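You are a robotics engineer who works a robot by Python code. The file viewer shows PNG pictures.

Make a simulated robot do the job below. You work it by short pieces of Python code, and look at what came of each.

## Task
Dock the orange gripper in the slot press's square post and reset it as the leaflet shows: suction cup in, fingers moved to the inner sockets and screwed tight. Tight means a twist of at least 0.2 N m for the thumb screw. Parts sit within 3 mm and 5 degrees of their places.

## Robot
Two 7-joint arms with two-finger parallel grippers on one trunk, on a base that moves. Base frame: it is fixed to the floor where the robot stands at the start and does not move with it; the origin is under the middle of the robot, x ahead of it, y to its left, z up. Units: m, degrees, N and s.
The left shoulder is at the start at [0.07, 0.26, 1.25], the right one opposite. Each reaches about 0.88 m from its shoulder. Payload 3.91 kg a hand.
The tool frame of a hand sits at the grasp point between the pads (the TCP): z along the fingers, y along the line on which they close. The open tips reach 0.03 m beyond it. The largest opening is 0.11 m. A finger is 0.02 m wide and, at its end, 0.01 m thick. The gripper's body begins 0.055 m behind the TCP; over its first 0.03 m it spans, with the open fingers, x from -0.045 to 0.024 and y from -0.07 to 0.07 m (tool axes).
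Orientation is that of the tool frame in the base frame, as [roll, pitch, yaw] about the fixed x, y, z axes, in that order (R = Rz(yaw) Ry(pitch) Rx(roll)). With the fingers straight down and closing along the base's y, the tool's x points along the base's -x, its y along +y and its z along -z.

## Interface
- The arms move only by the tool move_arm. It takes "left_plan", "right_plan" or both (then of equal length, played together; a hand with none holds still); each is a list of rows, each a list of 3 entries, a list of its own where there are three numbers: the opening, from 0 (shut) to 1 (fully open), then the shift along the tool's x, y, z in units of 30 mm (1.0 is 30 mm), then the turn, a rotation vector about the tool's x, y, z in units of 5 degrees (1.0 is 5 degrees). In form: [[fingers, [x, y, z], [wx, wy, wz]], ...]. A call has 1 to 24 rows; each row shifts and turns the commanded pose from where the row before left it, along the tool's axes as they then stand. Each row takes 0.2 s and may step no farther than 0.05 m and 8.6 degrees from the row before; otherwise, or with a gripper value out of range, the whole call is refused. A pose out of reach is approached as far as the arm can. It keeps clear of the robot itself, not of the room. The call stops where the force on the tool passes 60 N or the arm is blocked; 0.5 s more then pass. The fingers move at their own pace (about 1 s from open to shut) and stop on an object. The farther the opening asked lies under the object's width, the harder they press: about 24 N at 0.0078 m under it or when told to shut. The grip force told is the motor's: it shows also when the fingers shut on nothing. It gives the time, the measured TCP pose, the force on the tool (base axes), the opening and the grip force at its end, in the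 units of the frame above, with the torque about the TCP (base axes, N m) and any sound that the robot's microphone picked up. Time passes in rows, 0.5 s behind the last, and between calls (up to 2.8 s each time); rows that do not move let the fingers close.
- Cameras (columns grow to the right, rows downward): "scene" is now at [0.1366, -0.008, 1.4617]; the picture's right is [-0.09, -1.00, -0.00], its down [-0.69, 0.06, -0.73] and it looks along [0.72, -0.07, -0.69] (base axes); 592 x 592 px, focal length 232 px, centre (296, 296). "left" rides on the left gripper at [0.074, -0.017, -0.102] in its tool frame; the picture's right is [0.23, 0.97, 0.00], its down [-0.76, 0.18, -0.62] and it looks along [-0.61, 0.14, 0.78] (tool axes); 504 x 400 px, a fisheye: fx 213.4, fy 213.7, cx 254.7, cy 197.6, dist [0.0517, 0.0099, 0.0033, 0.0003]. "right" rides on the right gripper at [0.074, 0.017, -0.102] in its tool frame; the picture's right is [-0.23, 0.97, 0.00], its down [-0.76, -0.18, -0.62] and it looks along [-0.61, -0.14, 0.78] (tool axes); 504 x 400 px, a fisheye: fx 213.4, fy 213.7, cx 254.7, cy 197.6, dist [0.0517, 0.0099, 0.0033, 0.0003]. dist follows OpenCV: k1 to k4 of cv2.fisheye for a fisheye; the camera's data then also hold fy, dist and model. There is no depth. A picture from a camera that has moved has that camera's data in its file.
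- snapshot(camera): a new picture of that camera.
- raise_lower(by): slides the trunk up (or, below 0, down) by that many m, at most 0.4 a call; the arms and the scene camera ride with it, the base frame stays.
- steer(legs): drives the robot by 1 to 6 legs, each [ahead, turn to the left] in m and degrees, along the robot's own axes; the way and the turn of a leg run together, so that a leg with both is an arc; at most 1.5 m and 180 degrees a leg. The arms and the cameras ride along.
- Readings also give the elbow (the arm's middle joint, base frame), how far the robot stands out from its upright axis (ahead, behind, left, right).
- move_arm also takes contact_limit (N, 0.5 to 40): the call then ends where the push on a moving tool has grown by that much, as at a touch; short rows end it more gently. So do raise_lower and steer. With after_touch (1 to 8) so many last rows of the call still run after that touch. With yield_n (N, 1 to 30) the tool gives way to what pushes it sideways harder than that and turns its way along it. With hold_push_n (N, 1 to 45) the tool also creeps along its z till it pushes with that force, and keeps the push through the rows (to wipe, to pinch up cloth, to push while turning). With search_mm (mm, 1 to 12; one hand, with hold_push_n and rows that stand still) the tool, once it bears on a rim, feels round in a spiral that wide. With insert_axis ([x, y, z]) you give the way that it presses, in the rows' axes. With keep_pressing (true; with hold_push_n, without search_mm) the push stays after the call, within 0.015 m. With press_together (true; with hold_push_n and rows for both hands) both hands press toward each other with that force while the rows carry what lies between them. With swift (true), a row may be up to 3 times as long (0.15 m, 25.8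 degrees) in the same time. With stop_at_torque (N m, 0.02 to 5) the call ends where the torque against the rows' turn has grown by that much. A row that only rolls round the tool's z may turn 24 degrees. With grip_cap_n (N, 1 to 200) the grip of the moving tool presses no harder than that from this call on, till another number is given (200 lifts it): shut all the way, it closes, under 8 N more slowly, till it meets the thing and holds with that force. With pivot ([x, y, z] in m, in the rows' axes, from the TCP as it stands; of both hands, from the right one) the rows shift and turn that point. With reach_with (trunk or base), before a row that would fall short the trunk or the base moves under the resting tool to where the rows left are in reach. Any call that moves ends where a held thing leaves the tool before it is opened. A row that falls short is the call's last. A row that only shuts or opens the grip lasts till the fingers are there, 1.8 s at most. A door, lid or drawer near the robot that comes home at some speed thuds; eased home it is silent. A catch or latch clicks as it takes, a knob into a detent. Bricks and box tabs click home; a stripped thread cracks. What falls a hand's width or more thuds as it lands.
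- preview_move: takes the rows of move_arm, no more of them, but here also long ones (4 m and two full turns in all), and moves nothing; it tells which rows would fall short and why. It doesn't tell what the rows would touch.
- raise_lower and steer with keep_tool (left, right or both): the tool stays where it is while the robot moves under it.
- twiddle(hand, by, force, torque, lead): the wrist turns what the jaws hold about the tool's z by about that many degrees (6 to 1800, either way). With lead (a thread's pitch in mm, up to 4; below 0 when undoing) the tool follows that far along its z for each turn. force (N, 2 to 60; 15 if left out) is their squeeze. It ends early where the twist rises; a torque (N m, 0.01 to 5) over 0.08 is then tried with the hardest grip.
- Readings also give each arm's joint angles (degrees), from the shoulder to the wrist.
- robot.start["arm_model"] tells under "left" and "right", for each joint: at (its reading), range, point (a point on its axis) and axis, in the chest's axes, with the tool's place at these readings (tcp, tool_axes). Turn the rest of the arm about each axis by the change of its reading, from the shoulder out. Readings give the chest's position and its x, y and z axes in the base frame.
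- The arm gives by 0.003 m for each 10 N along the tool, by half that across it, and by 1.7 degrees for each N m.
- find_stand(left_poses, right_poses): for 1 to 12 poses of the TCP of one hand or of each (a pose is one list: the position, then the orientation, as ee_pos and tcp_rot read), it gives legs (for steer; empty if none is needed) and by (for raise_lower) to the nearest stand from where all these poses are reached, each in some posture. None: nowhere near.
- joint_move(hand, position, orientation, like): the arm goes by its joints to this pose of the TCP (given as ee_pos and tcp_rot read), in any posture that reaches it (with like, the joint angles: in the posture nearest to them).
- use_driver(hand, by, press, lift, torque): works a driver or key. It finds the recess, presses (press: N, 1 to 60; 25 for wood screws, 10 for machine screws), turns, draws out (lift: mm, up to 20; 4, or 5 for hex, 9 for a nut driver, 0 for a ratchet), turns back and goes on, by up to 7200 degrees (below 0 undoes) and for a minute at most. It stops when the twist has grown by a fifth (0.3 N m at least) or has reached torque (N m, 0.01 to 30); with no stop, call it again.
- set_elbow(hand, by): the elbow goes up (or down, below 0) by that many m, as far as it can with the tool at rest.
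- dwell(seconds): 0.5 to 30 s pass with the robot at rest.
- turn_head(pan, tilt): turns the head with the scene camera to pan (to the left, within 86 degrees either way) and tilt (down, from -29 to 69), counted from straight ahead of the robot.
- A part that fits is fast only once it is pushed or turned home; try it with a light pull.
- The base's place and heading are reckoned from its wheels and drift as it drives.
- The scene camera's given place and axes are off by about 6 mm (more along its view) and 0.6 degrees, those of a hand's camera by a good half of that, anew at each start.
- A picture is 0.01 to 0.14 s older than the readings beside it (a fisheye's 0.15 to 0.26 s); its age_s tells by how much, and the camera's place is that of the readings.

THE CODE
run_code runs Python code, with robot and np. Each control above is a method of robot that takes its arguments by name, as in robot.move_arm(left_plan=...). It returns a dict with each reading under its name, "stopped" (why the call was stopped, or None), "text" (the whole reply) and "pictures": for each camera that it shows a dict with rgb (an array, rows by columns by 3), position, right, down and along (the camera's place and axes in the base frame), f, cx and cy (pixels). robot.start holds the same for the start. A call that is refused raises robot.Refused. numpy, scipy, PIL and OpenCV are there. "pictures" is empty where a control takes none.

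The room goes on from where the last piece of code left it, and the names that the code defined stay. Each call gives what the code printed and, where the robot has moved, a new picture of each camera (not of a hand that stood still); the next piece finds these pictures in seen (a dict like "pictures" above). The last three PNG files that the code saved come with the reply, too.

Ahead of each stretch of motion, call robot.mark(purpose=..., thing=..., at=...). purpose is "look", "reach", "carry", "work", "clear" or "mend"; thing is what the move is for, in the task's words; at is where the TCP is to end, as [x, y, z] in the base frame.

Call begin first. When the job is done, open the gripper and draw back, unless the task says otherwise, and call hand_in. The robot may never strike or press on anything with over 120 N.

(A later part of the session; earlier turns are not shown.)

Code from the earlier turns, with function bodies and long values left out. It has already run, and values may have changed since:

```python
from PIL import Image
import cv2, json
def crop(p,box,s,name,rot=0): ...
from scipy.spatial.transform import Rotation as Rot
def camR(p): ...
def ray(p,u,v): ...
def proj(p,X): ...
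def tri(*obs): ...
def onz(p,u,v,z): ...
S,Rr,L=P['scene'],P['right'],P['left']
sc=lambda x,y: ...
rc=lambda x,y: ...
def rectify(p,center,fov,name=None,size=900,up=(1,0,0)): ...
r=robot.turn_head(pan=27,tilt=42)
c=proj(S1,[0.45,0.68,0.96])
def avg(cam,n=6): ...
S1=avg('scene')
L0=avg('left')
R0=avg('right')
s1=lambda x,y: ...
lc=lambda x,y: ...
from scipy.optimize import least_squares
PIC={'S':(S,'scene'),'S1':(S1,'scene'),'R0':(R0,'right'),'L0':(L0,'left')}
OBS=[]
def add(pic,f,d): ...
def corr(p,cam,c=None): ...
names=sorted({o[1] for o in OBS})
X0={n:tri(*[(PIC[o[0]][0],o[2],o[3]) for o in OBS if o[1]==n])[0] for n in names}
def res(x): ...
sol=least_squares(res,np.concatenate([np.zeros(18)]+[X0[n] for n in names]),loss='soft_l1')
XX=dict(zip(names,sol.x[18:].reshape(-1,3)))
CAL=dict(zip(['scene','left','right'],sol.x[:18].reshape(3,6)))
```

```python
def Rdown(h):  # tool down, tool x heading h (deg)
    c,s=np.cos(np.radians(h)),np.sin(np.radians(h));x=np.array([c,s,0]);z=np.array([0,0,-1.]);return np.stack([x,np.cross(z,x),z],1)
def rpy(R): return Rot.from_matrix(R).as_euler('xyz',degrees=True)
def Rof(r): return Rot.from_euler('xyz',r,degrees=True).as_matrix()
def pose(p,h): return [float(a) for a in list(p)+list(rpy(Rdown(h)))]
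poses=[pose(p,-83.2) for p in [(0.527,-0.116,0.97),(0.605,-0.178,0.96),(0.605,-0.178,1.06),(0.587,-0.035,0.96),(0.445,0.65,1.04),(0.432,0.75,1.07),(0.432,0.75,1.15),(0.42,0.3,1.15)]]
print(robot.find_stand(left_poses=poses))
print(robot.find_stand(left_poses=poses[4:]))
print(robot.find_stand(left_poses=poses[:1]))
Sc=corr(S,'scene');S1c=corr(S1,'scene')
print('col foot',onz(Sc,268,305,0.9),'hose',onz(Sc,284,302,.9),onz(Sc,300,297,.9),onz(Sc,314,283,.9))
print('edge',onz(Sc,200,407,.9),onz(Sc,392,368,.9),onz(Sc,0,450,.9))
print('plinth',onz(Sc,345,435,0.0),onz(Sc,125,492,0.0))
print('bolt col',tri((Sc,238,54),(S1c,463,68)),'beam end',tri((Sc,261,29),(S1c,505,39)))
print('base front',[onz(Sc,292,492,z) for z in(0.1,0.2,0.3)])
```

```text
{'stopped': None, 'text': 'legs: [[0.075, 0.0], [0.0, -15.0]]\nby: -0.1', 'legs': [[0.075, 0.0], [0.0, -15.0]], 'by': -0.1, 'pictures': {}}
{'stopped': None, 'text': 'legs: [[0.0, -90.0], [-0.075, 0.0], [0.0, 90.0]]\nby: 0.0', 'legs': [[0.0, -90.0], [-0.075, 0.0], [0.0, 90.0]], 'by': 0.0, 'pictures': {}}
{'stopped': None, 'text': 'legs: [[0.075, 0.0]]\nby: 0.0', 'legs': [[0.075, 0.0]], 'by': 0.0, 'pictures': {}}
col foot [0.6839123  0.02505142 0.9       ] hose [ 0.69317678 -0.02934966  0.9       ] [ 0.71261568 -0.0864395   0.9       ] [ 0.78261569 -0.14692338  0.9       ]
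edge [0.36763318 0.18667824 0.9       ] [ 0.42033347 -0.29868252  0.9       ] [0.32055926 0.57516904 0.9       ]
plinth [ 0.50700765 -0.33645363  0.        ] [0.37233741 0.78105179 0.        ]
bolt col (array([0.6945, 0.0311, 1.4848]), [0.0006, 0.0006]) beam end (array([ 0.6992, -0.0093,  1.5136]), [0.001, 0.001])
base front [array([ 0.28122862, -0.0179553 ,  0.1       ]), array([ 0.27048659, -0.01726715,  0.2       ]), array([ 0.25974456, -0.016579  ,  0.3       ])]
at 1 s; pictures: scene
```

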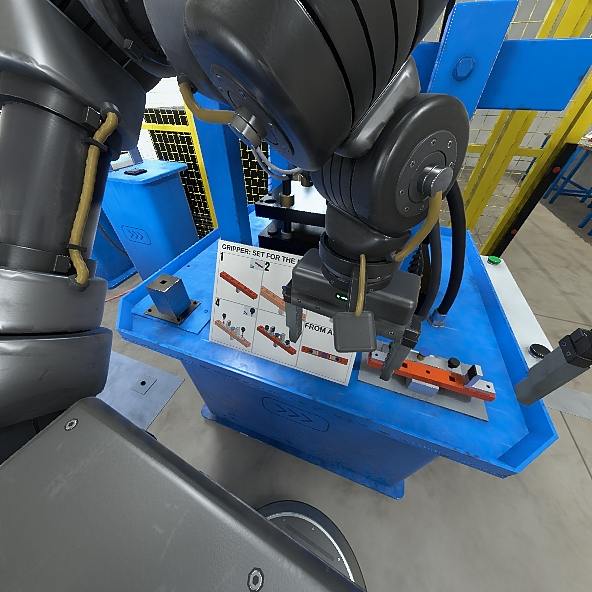

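```python
AM=robot.start['arm_model']['left']
def fk(q,pts=False):
    R=np.eye(3);t=np.zeros(3);out=[]
    for i in range(7):
        a=np.array(AM['axis'][i]);a/=np.linalg.norm(a);p=np.array(AM['point'][i])
        out.append(R@p+t)
        Ri=Rot.from_rotvec(a*np.radians(q[i]-AM['at'][i])).as_matrix()
        t=t+R@(p-Ri@p);R=R@Ri
    if pts: return np.array(out)
    return R@np.array(AM['tcp'])+t,R@np.array(AM['tool_axes']).T
lo,hi=np.array(AM['range']).T
def ik(p,R,stand,q0):
    x,y,h,z=stand;B=Rot.from_euler('z',h,degrees=True).as_matrix()
    pl=B.T@(np.array(p)-[x,y,z]);Rl=B.T@R
    def f(q):
        a,b=fk(q);m=(q-(lo+hi)/2)/((hi-lo)/2)
        return np.concatenate([(a-pl)*1000,Rot.from_matrix(b@Rl.T).as_rotvec()*300,m**3*1.0])
    s=least_squares(f,np.clip(q0,lo+1,hi-1),bounds=(lo,hi))
    return s.x,np.linalg.norm(s.fun[:3]),B@fk(s.x,True)[3]+[x,y,z]
tg=[(0.527,-0.116,0.97),(0.605,-0.178,0.97),(0.605,-0.178,1.06),(0.445,0.65,1.04),(0.432,0.74,1.07),(0.432,0.74,1.15),(0.44,0.25,1.15)]
for st in [(0.12,-0.01,-10,1.2),(0.13,0,0,1.15),(0.12,-0.015,-15,1.2),(0.12,-0.01,-10,1.25)]:
    print(st)
    for p in tg:
        q,e,el=ik(p,Rdown(-83.2),st,np.array(AM['at']));print('  ',p,q.round(0),round(e,1),el.round(2))
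```

```text
(0.12, -0.01, -10, 1.2)
   (0.527, -0.116, 0.97) [ 113.   -7. -112.  105.  -61.   16.  -52.] 0.0 [0.56 0.1  1.34]
   (0.605, -0.178, 0.97) [ 110.  -16. -116.   76.  -63.   26.  -70.] 0.0 [0.55 0.05 1.31]
   (0.605, -0.178, 1.06) [ 122.  -16. -117.   76.  -61.   38.  -69.] 0.0 [0.52 0.05 1.38]
   (0.445, 0.65, 1.04) [ 136.   83. -147.   72.  -84.    7. -172.] 168.8 [0.36 0.59 1.23]
   (0.432, 0.74, 1.07) [ 136.   81. -147.   61.  -84.    2. -172.] 184.8 [0.37 0.59 1.24]
   (0.432, 0.74, 1.15) [ 167.   58. -147.  144.  -84.   28.  -97.] 372.2 [0.36 0.53 1.4 ]
   (0.44, 0.25, 1.15) [ 170.   45. -138.  144.  -59.   46.  -75.] 29.2 [0.35 0.47 1.47]
(0.13, 0, 0, 1.15)
   (0.527, -0.116, 0.97) [ 120.  -18. -108.   94.  -60.   27.  -58.] 0.0 [0.51 0.11 1.32]
   (0.605, -0.178, 0.97) [108. -23. -99.  65. -79.  21. -84.] 19.6 [0.52 0.08 1.25]
   (0.605, -0.178, 1.06) [ 125.  -23. -107.   67.  -69.   40.  -79.] 21.2 [0.48 0.09 1.33]
   (0.445, 0.65, 1.04) [ 145.   73. -147.   84.  -84.   15. -168.] 121.9 [0.29 0.62 1.24]
   (0.432, 0.74, 1.07) [ 145.   73. -147.   72.  -84.   10. -172.] 143.1 [0.29 0.62 1.24]
   (0.432, 0.74, 1.15) [ 151.   69. -147.   69.  -84.   12. -172.] 174.0 [0.3  0.61 1.27]
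   (0.44, 0.25, 1.15) [ 153.   42. -104.  140.  -71.   51.  -72.] 0.0 [0.35 0.49 1.41]
(0.12, -0.015, -15, 1.2)
   (0.527, -0.116, 0.97) [ 114.   -1. -113.  111.  -60.   14.  -47.] 0.0 [0.58 0.09 1.34]
   (0.605, -0.178, 0.97) [ 111.   -8. -117.   84.  -62.   23.  -65.] 0.0 [0.57 0.05 1.32]
   (0.605, -0.178, 1.06) [ 122.   -8. -117.   84.  -61.   35.  -65.] 0.0 [0.54 0.06 1.39]
   (0.445, 0.65, 1.04) [ -15.  141.  -82.  105.   13.   34. -145.] 0.0 [0.4  0.45 1.46]
   (0.432, 0.74, 1.07) [ -24.  132.  -99.   80.   45.   44. -130.] 0.0 [0.42 0.49 1.41]
   (0.432, 0.74, 1.15) [ 170.   57. -147.  144.  -84.   35.  -93.] 415.5 [0.4  0.5  1.41]
   (0.44, 0.25, 1.15) [ 170.   55. -130.  144.  -75.   52.  -78.] 44.9 [0.39 0.49 1.43]
(0.12, -0.01, -10, 1.25)
   (0.527, -0.116, 0.97) [ 106.   -8. -113.  103.  -62.   10.  -53.] 0.0 [0.57 0.09 1.34]
   (0.605, -0.178, 0.97) [ 103.  -16. -116.   73.  -64.   20.  -72.] 0.0 [0.56 0.04 1.32]
   (0.605, -0.178, 1.06) [ 116.  -16. -117.   77.  -62.   32.  -69.] 0.0 [0.53 0.05 1.39]
   (0.445, 0.65, 1.04) [   1.  130.  -60.  105.  -26.   26. -155.] 0.0 [0.3  0.54 1.47]
   (0.432, 0.74, 1.07) [ -29.  133.  -81.   86.   30.   40. -136.] 0.0 [0.4  0.51 1.45]
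   (0.432, 0.74, 1.15) [ 138.   79. -147.   59.  -84.    3. -172.] 202.0 [0.37 0.58 1.3 ]
   (0.44, 0.25, 1.15) [ 164.   42. -147.  144.  -52.   36.  -77.] 45.3 [0.38 0.45 1.52]
at 1 s; pictures: none, as the robot has not moved
```

```python
def rows_from(p,R,wps):
    rows=[]
    for g,p2,R2 in wps:
        p2=np.array(p2,float)
        rows.append([float(g),[float(a) for a in R.T@(p2-p)/0.03],[float(a) for a in np.degrees(Rot.from_matrix(R.T@R2).as_rotvec())/5]])
        p,R=p2,R2
    return rows
p0=np.array(robot.start['left_ee_pos']);Rl0=Rof(robot.start['left_tcp_rot'])
def prev(st,seq):
    x,y,h,z=st;B=Rot.from_euler('z',h,degrees=True).as_matrix()
    w=[(1,B.T@(np.array(p)-[x,y,z-1.2507]),B.T@Rdown(hh)) for p,hh in seq]
    return robot.preview_move(left_plan=rows_from(p0,Rl0,w))
H=-83.2
seq=[((0.527,-0.116,1.1),H),((0.527,-0.116,0.97),H),((0.5,-0.116,1.15),H),((0.45,0.1,1.15),H),((0.45,0.3,1.15),H),((0.445,0.5,1.15),H),((0.445,0.65,1.12),H),((0.445,0.65,1.04),H),((0.432,0.74,1.07),H),((0.432,0.74,1.13),H),((0.45,0.3,1.15),H),((0.5,-0.05,1.15),H),((0.605,-0.178,1.06),H),((0.605,-0.178,0.97),H)]
for st in [(0.075,0,-15,1.15),(0.12,-0.01,-10,1.25),(0.1,-0.01,-10,1.3),(0.1,-0.01,-10,1.2)]:
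    r=prev(st,seq);print(st,r['text'],'\n')
print(r.keys())
```

```text
(0.075, 0, -15, 1.15) left hand would fall short: row 5, 6, 7, 8, 9, 10, 11 (row 5: joint 1, 5 at its end (1 is at the shoulder); short by 0.028 m and 0.0 degrees; another posture of the arm reaches the last pose; with reach_with the robot looks for a place from which the rows are in reach) 

(0.12, -0.01, -10, 1.25) left hand would fall short: row 4, 5, 6, 7, 8, 9, 10, 11, 12 (row 4: joint 4 at its end (1 is at the shoulder); short by 0.018 m and 0.0 degrees; another posture of the arm reaches the last pose; with reach_with the robot looks for a place from which the rows are in reach) 

(0.1, -0.01, -10, 1.3) left hand would fall short: row 4, 5, 6, 7, 8, 9, 10, 11, 12 (row 4: joint 4 at its end (1 is at the shoulder); short by 0.016 m and 0.0 degrees; another posture of the arm reaches the last pose; with reach_with the robot looks for a place from which the rows are in reach) 

(0.1, -0.01, -10, 1.2) left hand would fall short: row 5, 6, 7, 8, 9, 10, 11, 12 (row 5: joint 1, 4 at its end (1 is at the shoulder); short by 0.12 m and 0.0 degrees; another posture of the arm reaches the last pose; with reach_with the robot looks for a place from which the rows are in reach) 

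dict_keys(['stopped', 'text', 'left hand would fall short', 'pictures'])
at 1 s; pictures: scene
```

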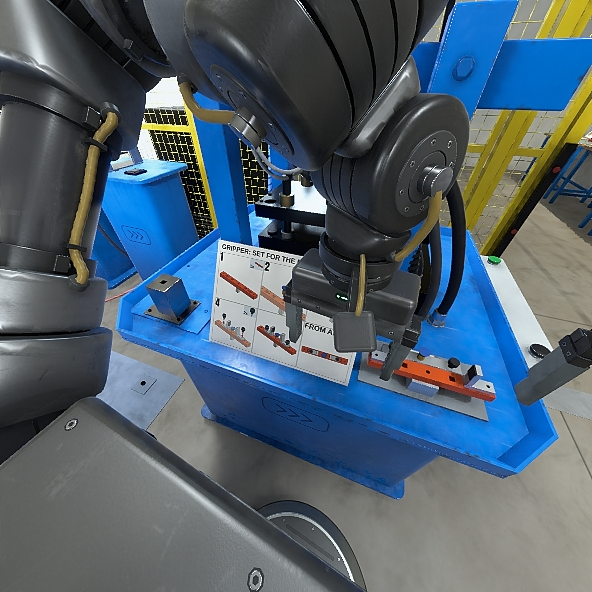

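```python
seq=[((0.527,-0.116,1.1),H),((0.527,-0.116,0.97),H),((0.52,-0.116,1.06),H),((0.45,0.0,1.1),H),((0.44,0.15,1.1),H),((0.43,0.3,1.1),H),((0.42,0.5,1.1),H),((0.445,0.65,1.1),H),((0.445,0.65,1.04),H),((0.432,0.74,1.07),H),((0.432,0.74,1.14),H),((0.42,0.5,1.14),H),((0.43,0.3,1.1),H),((0.5,-0.05,1.1),H),((0.605,-0.178,1.06),H),((0.605,-0.178,0.97),H)]
for st in [(0.1,-0.01,-10,1.42),(0.1,-0.01,-10,1.37),(0.08,-0.01,-15,1.40),(0.13,0,0,1.42),(0.12,-0.005,-5,1.40)]:
    r=prev(st,seq);print(st,r['text'],'\n')
```

```text
(0.1, -0.01, -10, 1.42) left hand would fall short: row 5, 6, 7, 8, 9, 13, 14, 15, 16 (row 5: joint 3, 4 at its end (1 is at the shoulder); short by 0.026 m and 0.0 degrees; another posture of the arm reaches the last pose; with reach_with the robot looks for a place from which the rows are in reach) 

(0.1, -0.01, -10, 1.37) left hand would fall short: row 5, 6, 7, 8, 9, 10, 11, 12, 13, 14 (row 5: joint 4 at its end (1 is at the shoulder); short by 0.062 m and 0.0 degrees; another posture of the arm reaches the last pose; with reach_with the robot looks for a place from which the rows are in reach) 

(0.08, -0.01, -15, 1.4) left hand would fall short: row 5, 6, 7, 8, 9, 10, 11, 12, 13, 14 (row 5: joint 3, 4 at its end (1 is at the shoulder); short by 0.053 m and 0.0 degrees; another posture of the arm reaches the last pose; with reach_with the robot looks for a place from which the rows are in reach) 

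(0.13, 0, 0, 1.42) left hand would fall short: row 1, 2, 3, 6, 7, 8, 10, 13, 14, 15, 16 (row 1: the arm would meet the robot's body; short by 0.041 m and 11.0 degrees; no clear posture reaches the last pose from here; it does with the tool turned by [-9.0, -12.0, 0.0] degrees about the base axes; with reach_with the robot looks for a place from which the rows are in reach) 

(0.12, -0.005, -5, 1.4) left hand would fall short: row 5, 6, 7, 8, 9, 10, 11, 12, 13, 14, 16 (row 5: joint 3, 4 at its end (1 is at the shoulder); short by 0.025 m and 0.0 degrees; the last pose is in reach with the trunk moved by -0.1 m; with reach_with the robot looks for a place from which the rows are in reach)
at 1 s; pictures: scene
```

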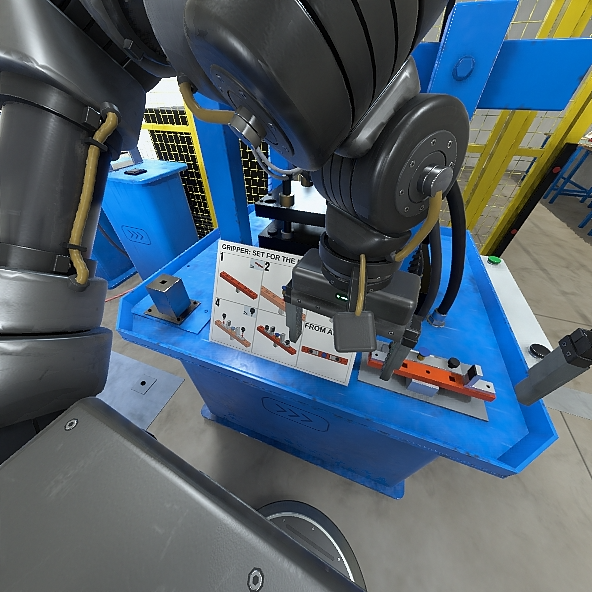

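```python
import time,re
seq=[((0.527,-0.116,1.1),H),((0.527,-0.116,0.97),H),((0.52,-0.116,1.06),H),((0.47,0.0,1.12),H),((0.47,0.15,1.12),H),((0.46,0.3,1.12),H),((0.44,0.5,1.12),H),((0.445,0.65,1.1),H),((0.445,0.65,1.04),H),((0.432,0.74,1.07),H),((0.432,0.74,1.14),H),((0.44,0.5,1.14),H),((0.46,0.3,1.12),H),((0.5,-0.05,1.12),H),((0.605,-0.178,1.06),H),((0.605,-0.178,0.97),H)]
t0=time.time()
for x in (0.02,0.06):
  for h in (-8,-15,-22):
    for z in (1.25,1.32,1.39):
        r=prev((x,0,h,z),seq);print((x,h,z),r['text'].replace('left hand would fall short:','').replace('(1 is at the shoulder)','')[:150])
print(time.time()-t0)
```

```text
(0.02, -8, 1.25)  row 7, 8, 9, 10, 11, 12, 13, 15, 16 (row 7: joint 3, 5 at its end ; short by 0.082 m and 0.0 degrees; no clear posture reaches the last pose from her
(0.02, -8, 1.32)  row 7, 8, 9, 10, 11, 12, 13, 15, 16 (row 7: joint 3, 5 at its end ; short by 0.054 m and 0.0 degrees; no clear posture reaches the last pose from her
(0.02, -8, 1.39)  row 8, 10, 11, 12, 14, 15, 16 (row 8: joint 3, 5 at its end ; short by 0.133 m and 0.0 degrees; no clear posture reaches the last pose from here; it 
(0.02, -15, 1.25)  row 7, 8, 9, 10, 11, 12, 13 (row 7: joint 3, 5 at its end ; short by 0.153 m and 0.0 degrees; another posture of the arm reaches the last pose; with 
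(0.02, -15, 1.32)  row 7, 8, 9, 10, 11, 12, 13 (row 7: joint 3, 5 at its end ; short by 0.136 m and 0.0 degrees; another posture of the arm reaches the last pose; with 
(0.02, -15, 1.39)  row 7, 8, 9, 10, 11, 12, 13 (row 7: joint 3, 5 at its end ; short by 0.102 m and 0.0 degrees; another posture of the arm reaches the last pose; with 
(0.02, -22, 1.25)  row 6, 7, 8, 9, 10, 11, 12, 13 (row 6: joint 3, 4, 5 at its end ; short by 0.011 m and 0.0 degrees; another posture of the arm reaches the last pose;
(0.02, -22, 1.32)  row 6, 7, 8, 9, 10, 11, 12, 13, 14 (row 6: joint 3, 4 at its end ; short by 0.114 m and 0.0 degrees; another posture of the arm reaches the last pose
(0.02, -22, 1.39)  row 7, 8, 9, 10, 11, 12, 13 (row 7: joint 3, 5 at its end ; short by 0.175 m and 0.0 degrees; another posture of the arm reaches the last pose; with 
(0.06, -8, 1.25)  row 7, 8, 9, 10, 11, 12, 13, 15, 16 (row 7: joint 3, 5 at its end ; short by 0.102 m and 0.0 degrees; no clear posture reaches the last pose from her
(0.06, -8, 1.32)  row 7, 8, 9, 10, 11, 12, 13, 15, 16 (row 7: joint 3, 5 at its end ; short by 0.084 m and 0.0 degrees; no clear posture reaches the last pose from her
(0.06, -8, 1.39)  row 7, 8, 9, 10, 11, 12, 13, 15, 16 (row 7: joint 3, 5 at its end ; short by 0.045 m and 0.0 degrees; no clear posture reaches the last pose from her
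(0.06, -15, 1.25)  row 6, 7, 8, 9, 10, 11, 12, 13, 14 (row 6: joint 3, 4 at its end ; short by 0.115 m and 0.0 degrees; another posture of the arm reaches the last pose
(0.06, -15, 1.32)  row 6, 7, 8, 9, 10, 11, 12, 13, 14 (row 6: joint 3, 4 at its end ; short by 0.135 m and 1.0 degrees; another posture of the arm reaches the last pose
(0.06, -15, 1.39)  row 6, 7, 8, 9, 10, 11, 12, 13, 14 (row 6: joint 3, 4 at its end ; short by 0.095 m and 0.0 degrees; another posture of the arm reaches the last pose
(0.06, -22, 1.25)  row 5, 6, 7, 8, 9, 10, 11, 12, 13, 14 (row 5: joint 3, 4 at its end ; short by 0.057 m and 0.0 degrees; another posture of the arm reaches the last p
(0.06, -22, 1.32)  row 5, 6, 7, 8, 9, 10, 11, 12, 13, 14 (row 5: joint 3, 4 at its end ; short by 0.071 m and 0.0 degrees; another posture of the arm reaches the last p
(0.06, -22, 1.39)  row 5, 6, 7, 8, 9, 10, 11, 12, 13, 14, 15 (row 5: joint 3, 4 at its end ; short by 0.049 m and 0.0 degrees; another posture of the arm reaches the la
20.831321477890015
at 1 s; pictures: scene
```

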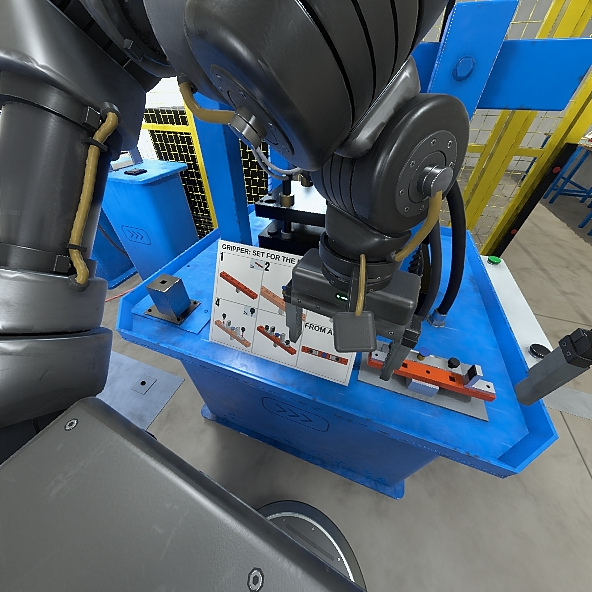

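```python
def short(r): return r['text'].replace('left hand would fall short:','').replace('(1 is at the shoulder)','')[:130]
for H_ in (H,):
  seq=[((0.527,-0.116,1.1),H_),((0.527,-0.116,0.97),H_),((0.52,-0.116,1.04),H_),((0.44,-0.08,1.05),H_),((0.44,0.1,1.05),H_),((0.425,0.25,1.05),H_),((0.41,0.4,1.07),H_),((0.42,0.5,1.1),H_),((0.445,0.65,1.1),H_),((0.445,0.65,1.04),H_),((0.432,0.74,1.07),H_),((0.432,0.74,1.13),H_),((0.42,0.5,1.12),H_),((0.41,0.4,1.07),H_),((0.425,0.25,1.05),H_),((0.44,0.1,1.05),H_),((0.5,-0.05,1.06),H_),((0.605,-0.178,1.06),H_),((0.605,-0.178,0.97),H_)]
  for x in (0.0,0.04,0.08):
    for h in (-5,-12,-19):
      for z in (1.36,1.42):
        r=prev((x,0,h,z),seq);print((x,h,z),short(r))
```

```text
(0.0, -5, 1.36)  row 11, 12, 13, 18, 19 (row 11: joint 3, 7 at its end ; short by 0.07 m and 0.0 degrees; no clear posture reaches the last pose f
(0.0, -5, 1.42)  row 11, 12, 13, 18, 19 (row 11: joint 3, 7 at its end ; short by 0.046 m and 0.0 degrees; no clear posture reaches the last pose 
(0.0, -12, 1.36)  row 8, 9, 10, 11, 12, 13, 14, 18, 19 (row 8: joint 3, 5 at its end ; short by 0.068 m and 0.0 degrees; the last pose is in reach 
(0.0, -12, 1.42)  row 9, 15, 16, 17, 18, 19 (row 9: joint 7 at its end ; short by 0.008 m and 0.0 degrees; the last pose is in reach with the trunk
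(0.0, -19, 1.36)  row 7, 8, 9, 10, 11, 12, 13, 14 (row 7: joint 5 at its end ; short by 0.043 m and 0.0 degrees; another posture of the arm reaches
(0.0, -19, 1.42) every row is in reach
(0.04, -5, 1.36)  row 8, 9, 10, 11, 12, 13, 14, 18, 19 (row 8: joint 3, 5 at its end ; short by 0.006 m and 0.0 degrees; no clear posture reaches t
(0.04, -5, 1.42)  row 11, 12, 13, 18, 19 (row 11: joint 3, 7 at its end ; short by 0.062 m and 0.0 degrees; no clear posture reaches the last pose 
(0.04, -12, 1.36)  row 8, 9, 10, 11, 12, 13, 14 (row 8: joint 3, 5 at its end ; short by 0.1 m and 0.0 degrees; another posture of the arm reaches t
(0.04, -12, 1.42)  row 19 (row 19: joint 2 at its end ; short by 0.055 m and 0.0 degrees; another posture of the arm reaches the last pose; with rea
(0.04, -19, 1.36)  row 6, 7, 8, 9, 10, 11, 12, 13, 14, 15, 16, 17 (row 6: joint 3, 4 at its end ; short by 0.113 m and 0.0 degrees; another posture 
(0.04, -19, 1.42) every row is in reach
(0.08, -5, 1.36)  row 6, 7, 8, 9, 10, 11, 12, 13, 14, 15, 16, 18, 19 (row 6: joint 3, 4 at its end ; short by 0.03 m and 0.0 degrees; no clear post
(0.08, -5, 1.42)  row 11, 15, 16, 17, 18, 19 (row 11: joint 7 at its end ; short by 0.084 m and 0.0 degrees; no clear posture reaches the last pose
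(0.08, -12, 1.36)  row 6, 7, 8, 9, 10, 11, 12, 13, 14, 15, 16, 17, 18 (row 6: joint 3, 4 at its end ; short by 0.117 m and 0.0 degrees; another post
(0.08, -12, 1.42)  row 7, 15 (row 7: joint 3, 4 at its end ; short by 0.143 m and 0.0 degrees; another posture of the arm reaches the last pose; wit
(0.08, -19, 1.36)  row 5, 6, 7, 8, 9, 10, 11, 12, 13, 14, 15, 16 (row 5: joint 3, 4 at its end ; short by 0.027 m and 0.0 degrees; another posture o
(0.08, -19, 1.42)  row 6, 7, 8, 9, 15, 16, 17, 18, 19 (row 6: joint 3, 4 at its end ; short by 0.115 m and 0.0 degrees; another posture of the arm r
at 1 s; pictures: scene
```

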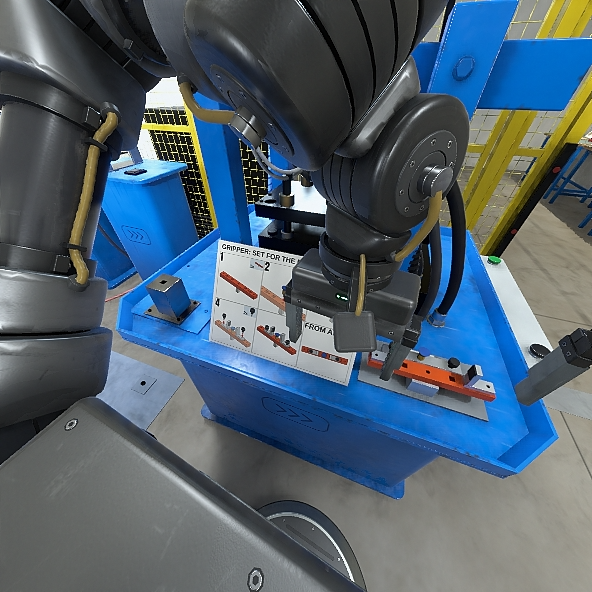

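```python
for st in [(0.02,-0.003,-19,1.42),(0.02,-0.003,-19,1.40),(0.02,-0.003,-16,1.425),(0.02,-0.003,-22,1.425),(0.0,0,-22,1.425),(0.0,0,-25,1.425),(0.0,0,-22,1.40),(0.0,0,-28,1.425)]:
    print(st,short(prev(st,seq)))
print(robot.preview_move(left_plan=[[1,[0,0,0.175/0.03],[0,0,0]]])['text'])
def onplane(p,u,v,X,n):
    o,d=ray(p,u,v);return o+d*((np.array(X)-o)@n)/(d@n)
nn=np.array([np.cos(np.radians(6.8)),np.sin(np.radians(6.8)),0])
for uv in [(193,120),(228,125),(220,238),(243,243)]: print(onplane(S1c,*uv,(0.6945,0.031,0),nn).round(3))
print('die corner',tri((S1c,255,204),(Sc,78,222)))
print('die2',tri((S1c,259,235),(Sc,103,259)))
```

```text
(0.02, -0.003, -19, 1.42) every row is in reach
(0.02, -0.003, -19, 1.4) every row is in reach
(0.02, -0.003, -16, 1.425) every row is in reach
(0.02, -0.003, -22, 1.425) every row is in reach
(0.0, 0, -22, 1.425) every row is in reach
(0.0, 0, -25, 1.425) every row is in reach
(0.0, 0, -22, 1.4) every row is in reach
(0.0, 0, -28, 1.425) every row is in reach
every row is in reach
[0.631 0.559 1.401]
[0.643 0.467 1.395]
[0.631 0.561 1.095]
[0.641 0.477 1.093]
die corner (array([0.7915, 0.5235, 1.1604]), [0.0025, 0.0025])
die2 (array([0.7776, 0.5114, 1.0501]), [0.0002, 0.0002])
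at 1 s; pictures: scene
```

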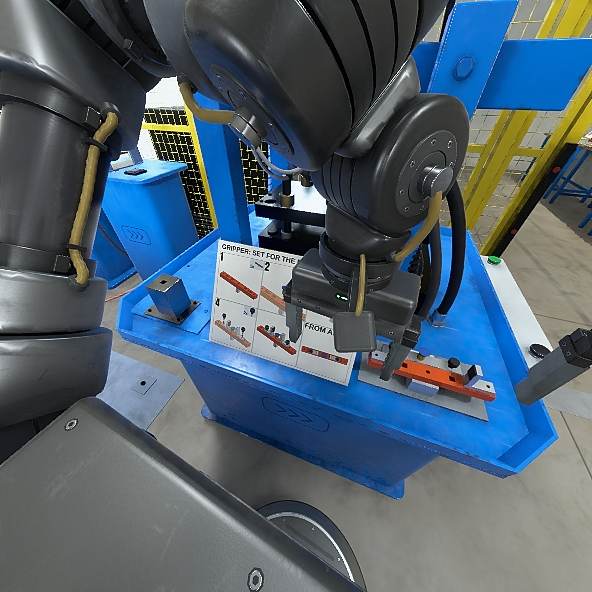

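```python
robot.mark(purpose="reach",thing="orange gripper",at=[0.525,-0.116,0.98])
r=robot.steer(legs=[[0.0,-22.0]]);print(r['stopped'],r['robot x, y, heading'])
r=robot.raise_lower(by=0.17,keep_tool='left');print(r['text']);last=r
```

```text
None [0.001, 0.0017, -21.8]
t: 6.2
left_ee_pos: [0.3118, -0.0526, 1.2386]
left_tcp_rot: [-179.9, -0.2, 158.0]
left_wrist_force: [0.6, -0.5, 0.3]
left_ft_torque: [0.0, -0.02, 0.01]
left_width: 0.11
left_gripper_force: 0.2
left_joint angles: [116.1, 5.7, -96.8, 139.7, -67.3, 13.7, -134.8]
left_elbow: [0.4837, 0.0939, 1.5831]
right_ee_pos: [0.2454, -0.3012, 1.4233]
right_tcp_rot: [179.9, 0.2, 158.1]
right_wrist_force: [0.1, -1.0, 0.6]
right_ft_torque: [0.0, 0.02, -0.03]
right_width: 0.1101
right_gripper_force: 0.0
right_joint angles: [141.9, 32.4, -94.3, 132.8, -74.5, 47.7, -164.4]
right_elbow: [0.0954, -0.5076, 1.6819]
trunk travel left (down, up): [-0.93, 0.01]
robot x, y, heading: [0.001, 0.0017, -21.8]
stands out: [0.496, 0.284, 0.342, 0.502]
chest position: [0.0005, -0.0003, 1.4194]
chest axes: [[0.9278, -0.373, -0.0002], [0.373, 0.9278, 0.0001], [0.0002, -0.0002, 1.0]]
head pan, tilt: [27.0, 42.0]
at 6 s; pictures: scene, right, left
```

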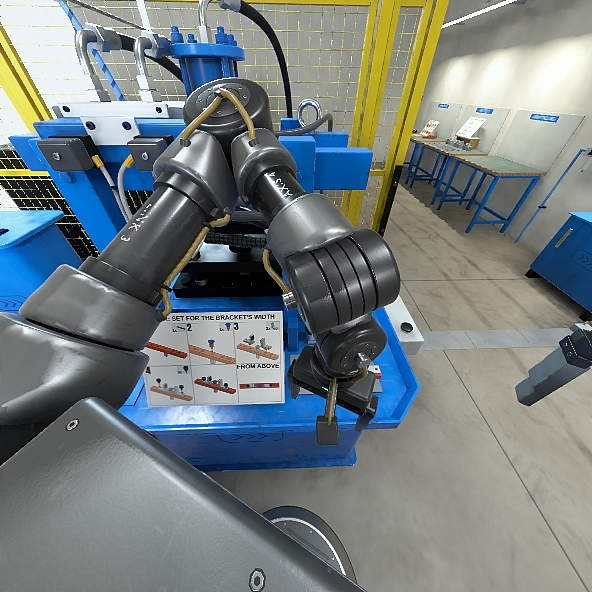

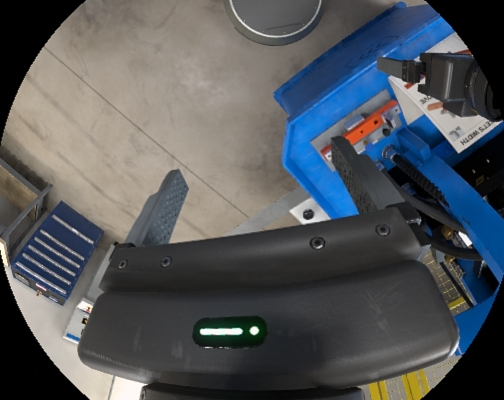

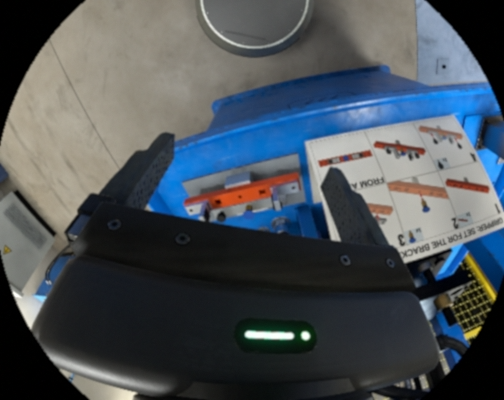

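```python
S2=avg('scene');L2=avg('left');R2=avg('right');S2c=corr(S2,'scene')
crop(S2,(135,305,295,415),7,'a.png')
crop(S2,(0,80,220,260),5,'b.png')
_=rectify(L2,[0.55,-0.11,0.94],42,'c.png')
for uv in [(38,140),(82,140),(50,170),(90,168),(128,143),(157,143),(135,170)]: print(uv,onplane(S2c,*uv,(0.6945,0.031,0),nn).round(3),onplane(S2c,*uv,(0.64,0.031,0),nn).round(3))
```

```text
(38, 140) [0.634 0.536 1.549] [0.586 0.483 1.557]
(82, 140) [0.644 0.452 1.549] [0.595 0.408 1.557]
(50, 170) [0.633 0.549 1.495] [0.585 0.495 1.508]
(90, 168) [0.643 0.465 1.499] [0.594 0.419 1.512]
(128, 143) [0.655 0.366 1.544] [0.604 0.33  1.552]
(157, 143) [0.661 0.31  1.544] [0.61  0.279 1.553]
(135, 170) [0.654 0.374 1.495] [0.603 0.337 1.508]
at 6 s; pictures: a.png, b.png, c.png
```

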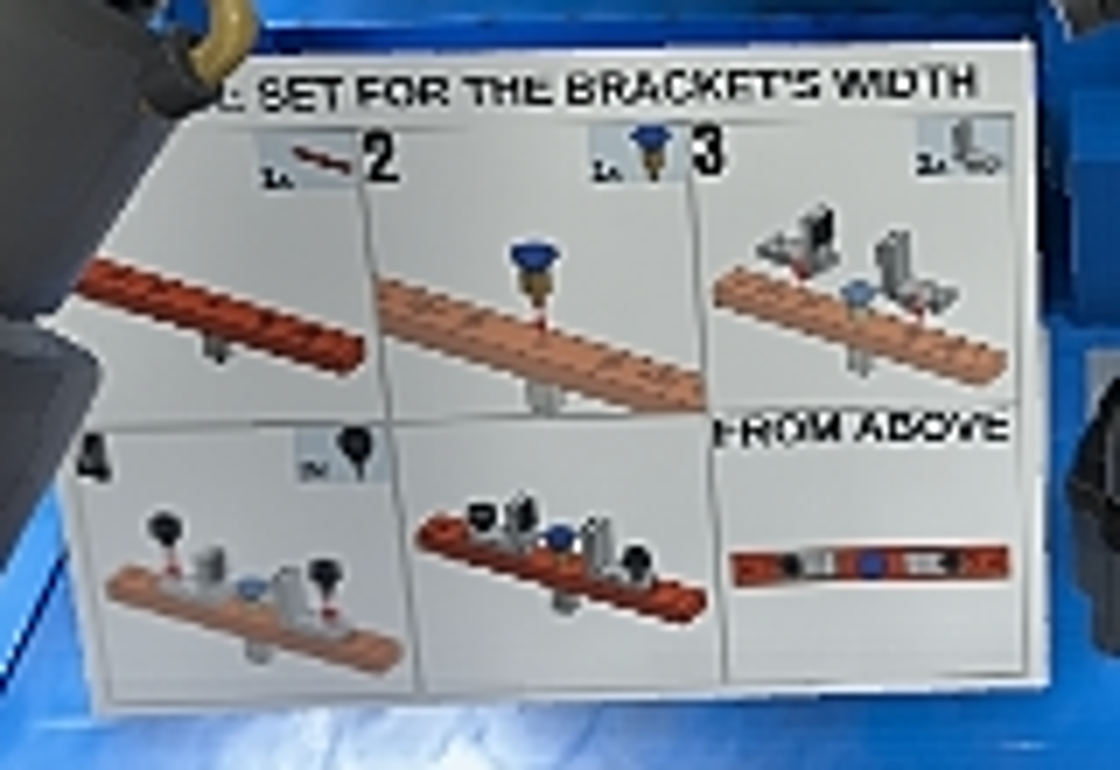

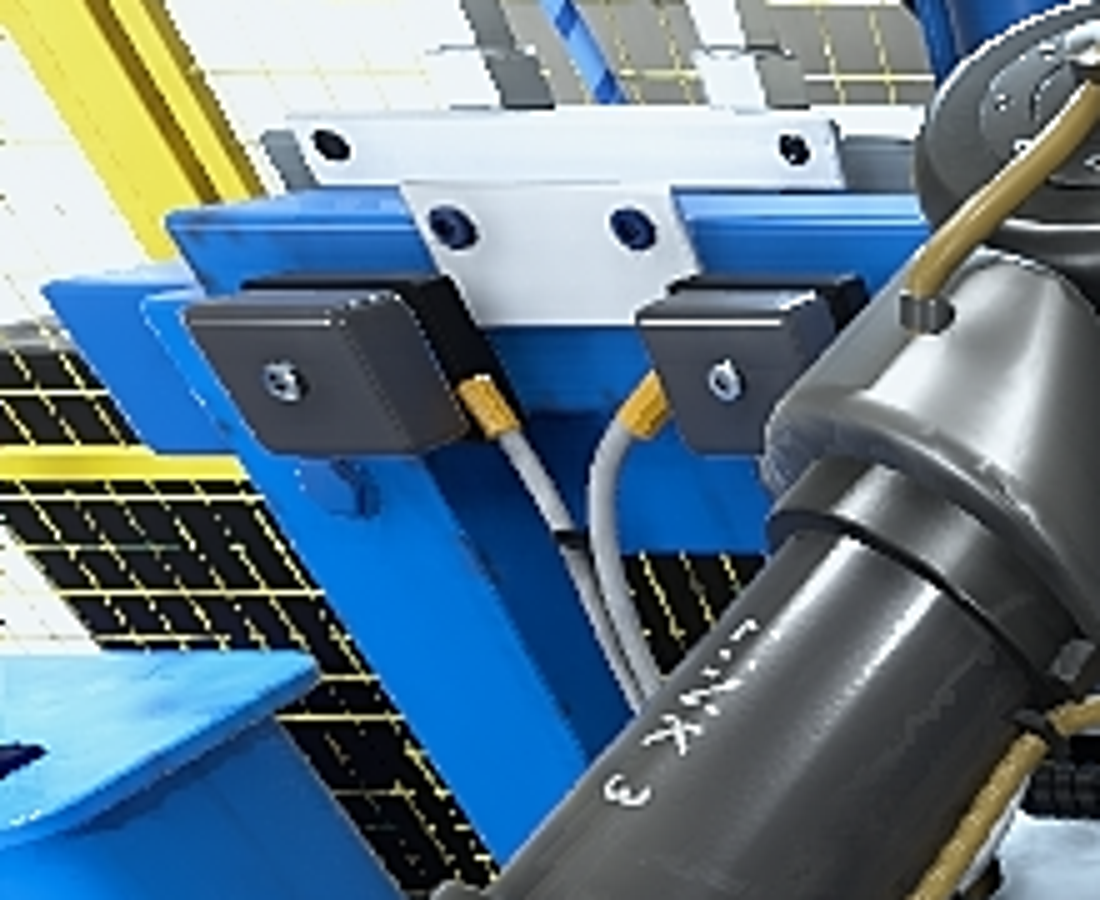

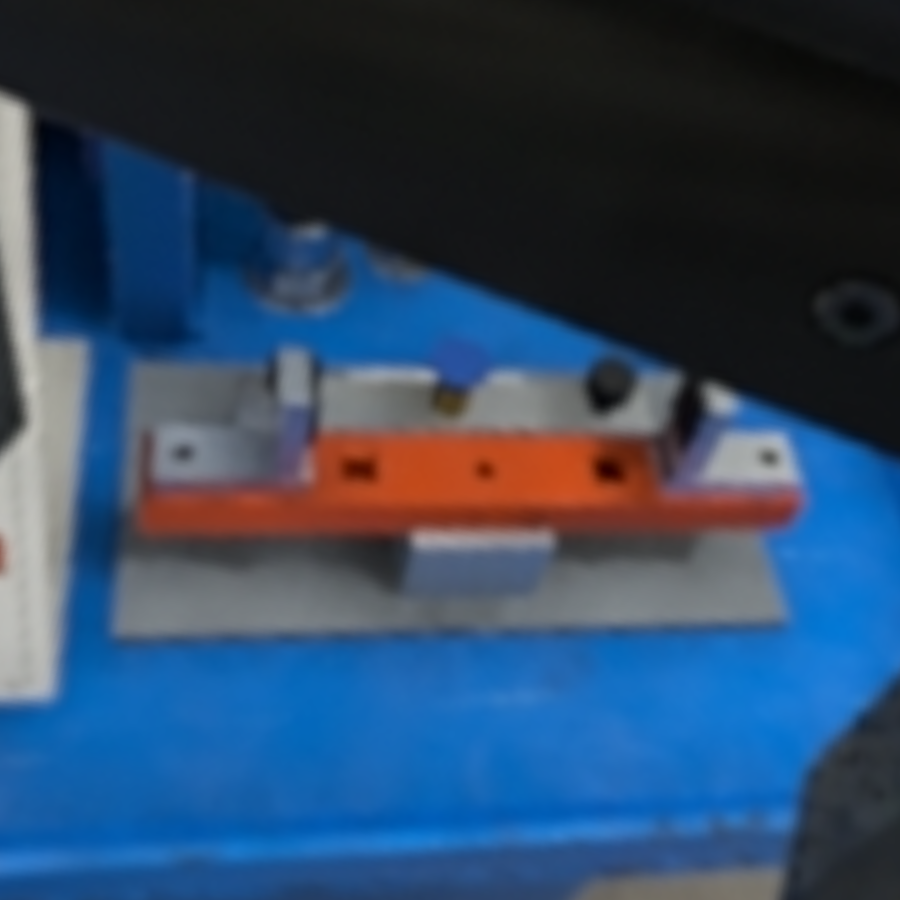

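```python
b2=lambda x,y:(x/5-.5,80+y/5-.5)
tt=np.array([-nn[1],nn[0],0])
print('right col bolt',tri((Sc,238,54),(S1c,463,68)))
print('beam right end top',tri((Sc,333,32),(S2c,372,150)),'bottom',tri((Sc,328.5,92),(S2c,366,190)))
for back,front in [((450,278),(345,310)),((858,277),(790,310)),((245,285),(185,312))]:
    B=onplane(S2c,*b2(*back),(0.6945,0.031,0),nn);F=onplane(S2c,*b2(*front),B,tt);F2=onz(S2c,*b2(*front),B[2])
    print(B.round(3),F.round(3),F2.round(3))
print('left bolt',onplane(S2c,*b2(335,488),(0.6945,0.031,0),nn))
sh=np.array([0.162,0.215,1.42])
for d in (0.04,0.05,0.06):
    X=onplane(S2c,*b2(810,452),(0.6945-d,0.031,0),nn);print(d,X.round(3),np.linalg.norm(X-sh))
print(proj(Sc,X),proj(S1c,X))
q=last['left_joint angles'];CA=np.array(last['chest axes']).T;cp=np.array(last['chest position'])
pts=fk(q,True)@CA.T+cp;print(pts.round(3),np.linalg.norm(pts[3]-pts[1]),proj(S2c,pts).round(0))
crop(S2,(130,50,420,300),3.5,'a.png')
```

```text
right col bolt (array([0.6945, 0.0311, 1.4848]), [0.0006, 0.0006])
beam right end top (array([ 0.7902, -0.1441,  1.5199]), [0.0011, 0.0011]) bottom (array([ 0.7711, -0.1428,  1.4349]), [0.001, 0.001])
[0.647 0.433 1.557] [0.586 0.426 1.555] [0.577 0.418 1.557]
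[0.665 0.277 1.558] [0.598 0.269 1.557] [0.592 0.266 1.558]
[0.637 0.512 1.554] [0.604 0.508 1.55 ] [0.582 0.483 1.554]
left bolt [0.63569532 0.52415088 1.4813902 ]
0.04 [0.623 0.296 1.505] 0.47559134078482684
0.05 [0.614 0.29  1.507] 0.46604949320726896
0.06 [0.604 0.284 1.51 ] 0.4565852018548986
[16.18005862 14.4966614 ] [291.43945335  45.39696722]
[[ 0.135  0.148  1.42 ]
 [ 0.162  0.215  1.42 ]
 [ 0.261  0.188  1.469]
 [ 0.483  0.094  1.583]
 [ 0.305 -0.037  1.504]
 [ 0.312 -0.054  1.428]
 [ 0.312 -0.054  1.373]] 0.37969710239275106 [[ 51. 518.]
 [ -2. 459.]
 [ 90. 321.]
 [235. 136.]
 [337. 275.]
 [343. 325.]
 [337. 352.]]
at 6 s; pictures: a.png
```

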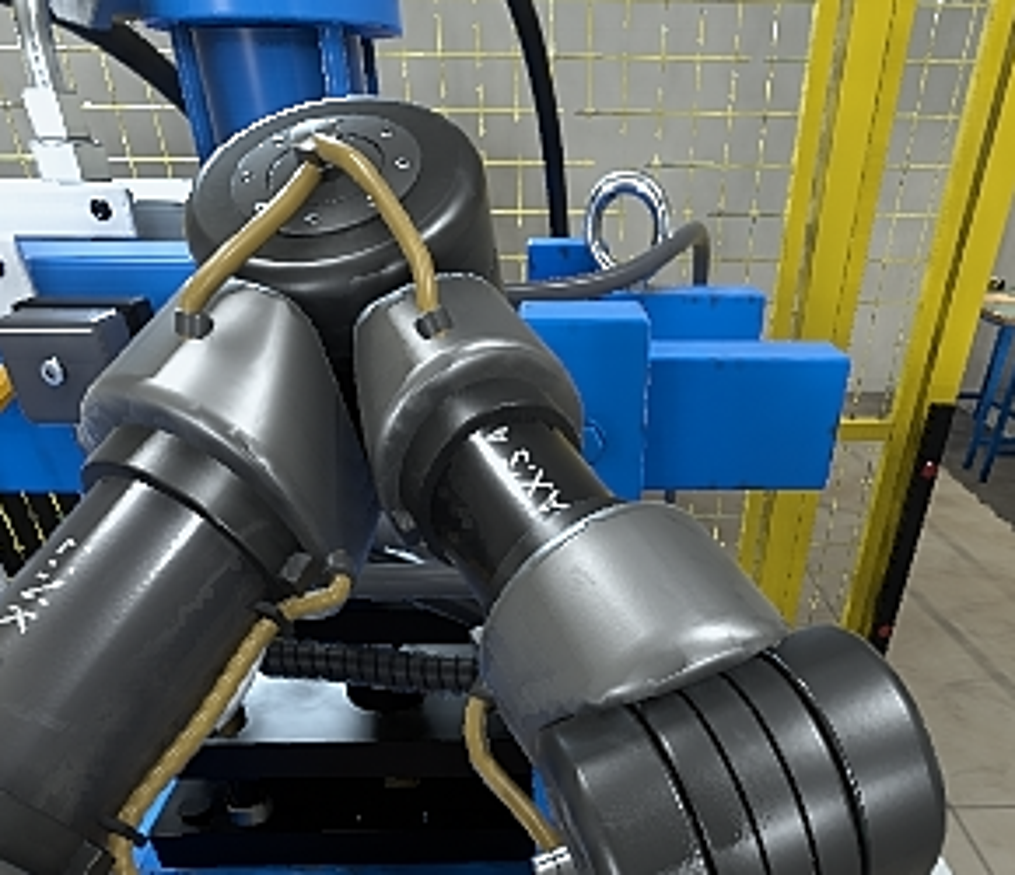

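```python
from scipy.interpolate import PchipInterpolator, CubicSpline
def cur(): return np.array(last['left_ee_pos']),Rof(last['left_tcp_rot'])
def heading(R): return np.degrees(np.arctan2(R[1,0],R[0,0]))
G=[1.0]
def plan(wps,h=None,g=None,n=None,vmax=0.04,Rend=None,gspan=(0,0.7),hspan=(0,1),start=None,ramp=0.22,ret=False):
    """smooth path through wps; heading h (unwrapped near the current one unless given as ('by',deg))"""
    p,R=cur() if start is None else start
    pts=np.vstack([p]+[np.array(w,float) for w in wps])
    d=np.r_[0,np.cumsum(np.maximum(np.linalg.norm(np.diff(pts,axis=0),axis=1),1e-6))]
    sp=PchipInterpolator(d,pts);uu=np.linspace(0,d[-1],400);pp=sp(uu)
    s=np.r_[0,np.cumsum(np.maximum(np.linalg.norm(np.diff(pp,axis=0),axis=1),1e-12))]
    R1=Rend if Rend is not None else (R if h is None else Rdown(h))
    rv=Rot.from_matrix(R1@R.T).as_rotvec();ang=np.degrees(np.linalg.norm(rv))
    if n is None: n=int(min(24,max(3,np.ceil(max(s[-1]/vmax,ang/8.0/(hspan[1]-hspan[0]))/(1-ramp)))))
    t=np.linspace(0,1,1001);v=np.minimum(1,np.minimum(t,1-t)/ramp);c=np.cumsum(v);c/=c[-1]
    f=np.interp(np.arange(1,n+1)/n,t,c)
    g1=G[0] if g is None else g
    w=[]
    for a in f:
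        b=np.clip((a-hspan[0])/(hspan[1]-hspan[0]),0,1);e=np.clip((a-gspan[0])/(gspan[1]-gspan[0]),0,1)
        w.append((G[0]+(g1-G[0])*e,sp(np.interp(a*s[-1],s,uu)),Rot.from_rotvec(rv*b).as_matrix()@R))
    rows=rows_from(p,R,w)
    return (rows,w) if ret else rows
def show(r):
    print('stopped:',r['stopped'])
    print(' | '.join(l for l in r['text'].split('\n') if not l.startswith(('right','stands','chest axes','head','trunk'))))
def run(rows,**k):
    global last
    r=robot.move_arm(left_plan=rows,**k);last=r;G[0]=rows[-1][0];show(r);return r
def go(wps,kw={},**k):
    rows=plan(wps,**k);t=robot.preview_move(left_plan=rows)['text']
    if 'every row is in reach' not in t: print('NOT RUN',t);return None
    return run(rows,**kw)
L2c=corr(L2,'left');v=rectify(L2,[0.55,-0.11,0.94],42)
def back(v,p):
    def f(x,y):
        o,d=ray(v,x,y);u=proj(p,o+d);return 0,u[0],u[1]
    return f
l2=back(v,L2)
for n_,xy in dict(hole=(486,469),sockL=(360,468),sockR=(607,468)).items(): print(n_,onz(L2c,*l2(*xy)[1:],0.963))
robot.mark(purpose="reach",thing="orange gripper",at=[0.525,-0.116,0.98])
r=go([(0.45,-0.10,1.16),(0.527,-0.116,1.065)],h=H,g=0.6)
```

```text
hole [ 0.52525134 -0.11790499  0.963     ]
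sockL [ 0.51950712 -0.06652323  0.963     ]
sockR [ 0.53204016 -0.16948766  0.963     ]
stopped: None
t: 10.5 | left_ee_pos: [0.528, -0.1163, 1.0667] | left_tcp_rot: [-180.0, 0.1, -82.9] | left_wrist_force: [-0.2, 0.9, 0.3] | left_ft_torque: [0.0, 0.01, -0.04] | left_width: 0.0663 | left_gripper_force: 0.1 | left_joint angles: [90.8, 9.1, -110.9, 85.8, -69.5, 2.3, -74.1] | left_elbow: [0.525, 0.1039, 1.414] | left joints allow a turn about the tool's z of: [110.0, -250.0] | robot x, y, heading: [0.001, 0.0017, -21.8] | chest position: [0.0009, 0.0003, 1.4194]
at 11 s; pictures: scene, left
```

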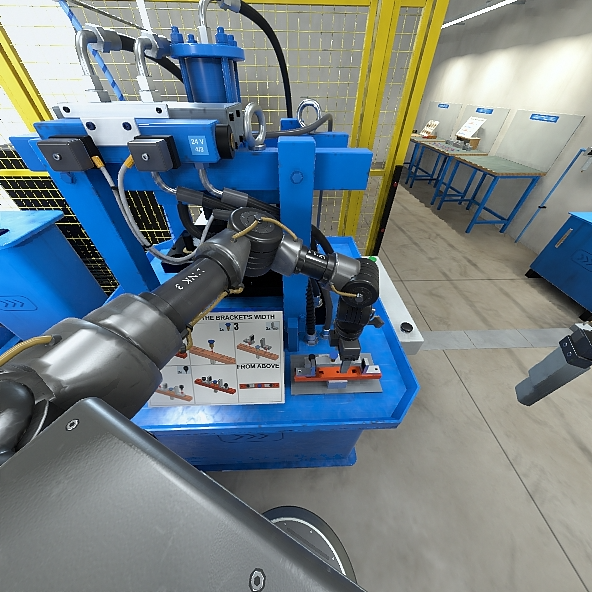

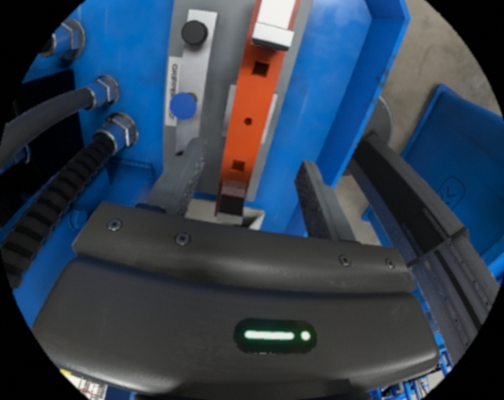

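```python
L3=avg('left',8);S3=avg('scene');T3=cur()
from PIL import ImageDraw
def ortho(p,c,z,half=(0.08,0.08),yaw=6.8,res=0.0002,name=None,grid=0.01,gain=1.0):
    """top view; up = table 'ahead' (a), left = table 'left' (b)"""
    a=np.array([np.cos(np.radians(yaw)),np.sin(np.radians(yaw)),0]);b=np.array([-a[1],a[0],0])
    W=int(round(2*half[1]/res))+1;Hh=int(round(2*half[0]/res))+1
    uu,vv=np.meshgrid(np.arange(W),np.arange(Hh));C=np.array([c[0],c[1],z])
    f=lambda u,v:C+(half[0]-np.asarray(v)*res)[...,None]*a+(half[1]-np.asarray(u)*res)[...,None]*b
    m=proj(p,f(uu,vv)).astype(np.float32)
    im=cv2.remap(p['rgb'],m[...,0],m[...,1],cv2.INTER_CUBIC)
    if name:
        I=Image.fromarray((255*(im/255.)**(1/gain)).astype(np.uint8));D=ImageDraw.Draw(I)
        for k in range(-int(half[1]/grid),int(half[1]/grid)+1):
            u=(half[1]-k*grid)/res;D.line([(u,0),(u,8)],fill=(255,255,0));D.text((u+2,8),str(int(round(k*grid*1000))),fill=(255,255,0))
        for k in range(-int(half[0]/grid),int(half[0]/grid)+1):
            v=(half[0]-k*grid)/res;D.line([(0,v),(8,v)],fill=(255,255,0));D.text((10,v-5),str(int(round(k*grid*1000))),fill=(255,255,0))
        u,v=half[1]/res,half[0]/res;D.line([(u-6,v),(u+6,v)],fill=(0,255,0));D.line([(u,v-6),(u,v+6)],fill=(0,255,0))
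        I.save(name)
    return im,f
L3c=corr(L3,'left')
im3,f3=ortho(L3c,(0.55,-0.116),0.963,half=(0.08,0.14),res=0.00025,name='a.png')
crop(L3,(130,0,350,240),4.5,'b.png')
crop(S3,(280,335,395,405),9,'c.png')
```

```text
at 11 s; pictures: a.png, b.png, c.png
```

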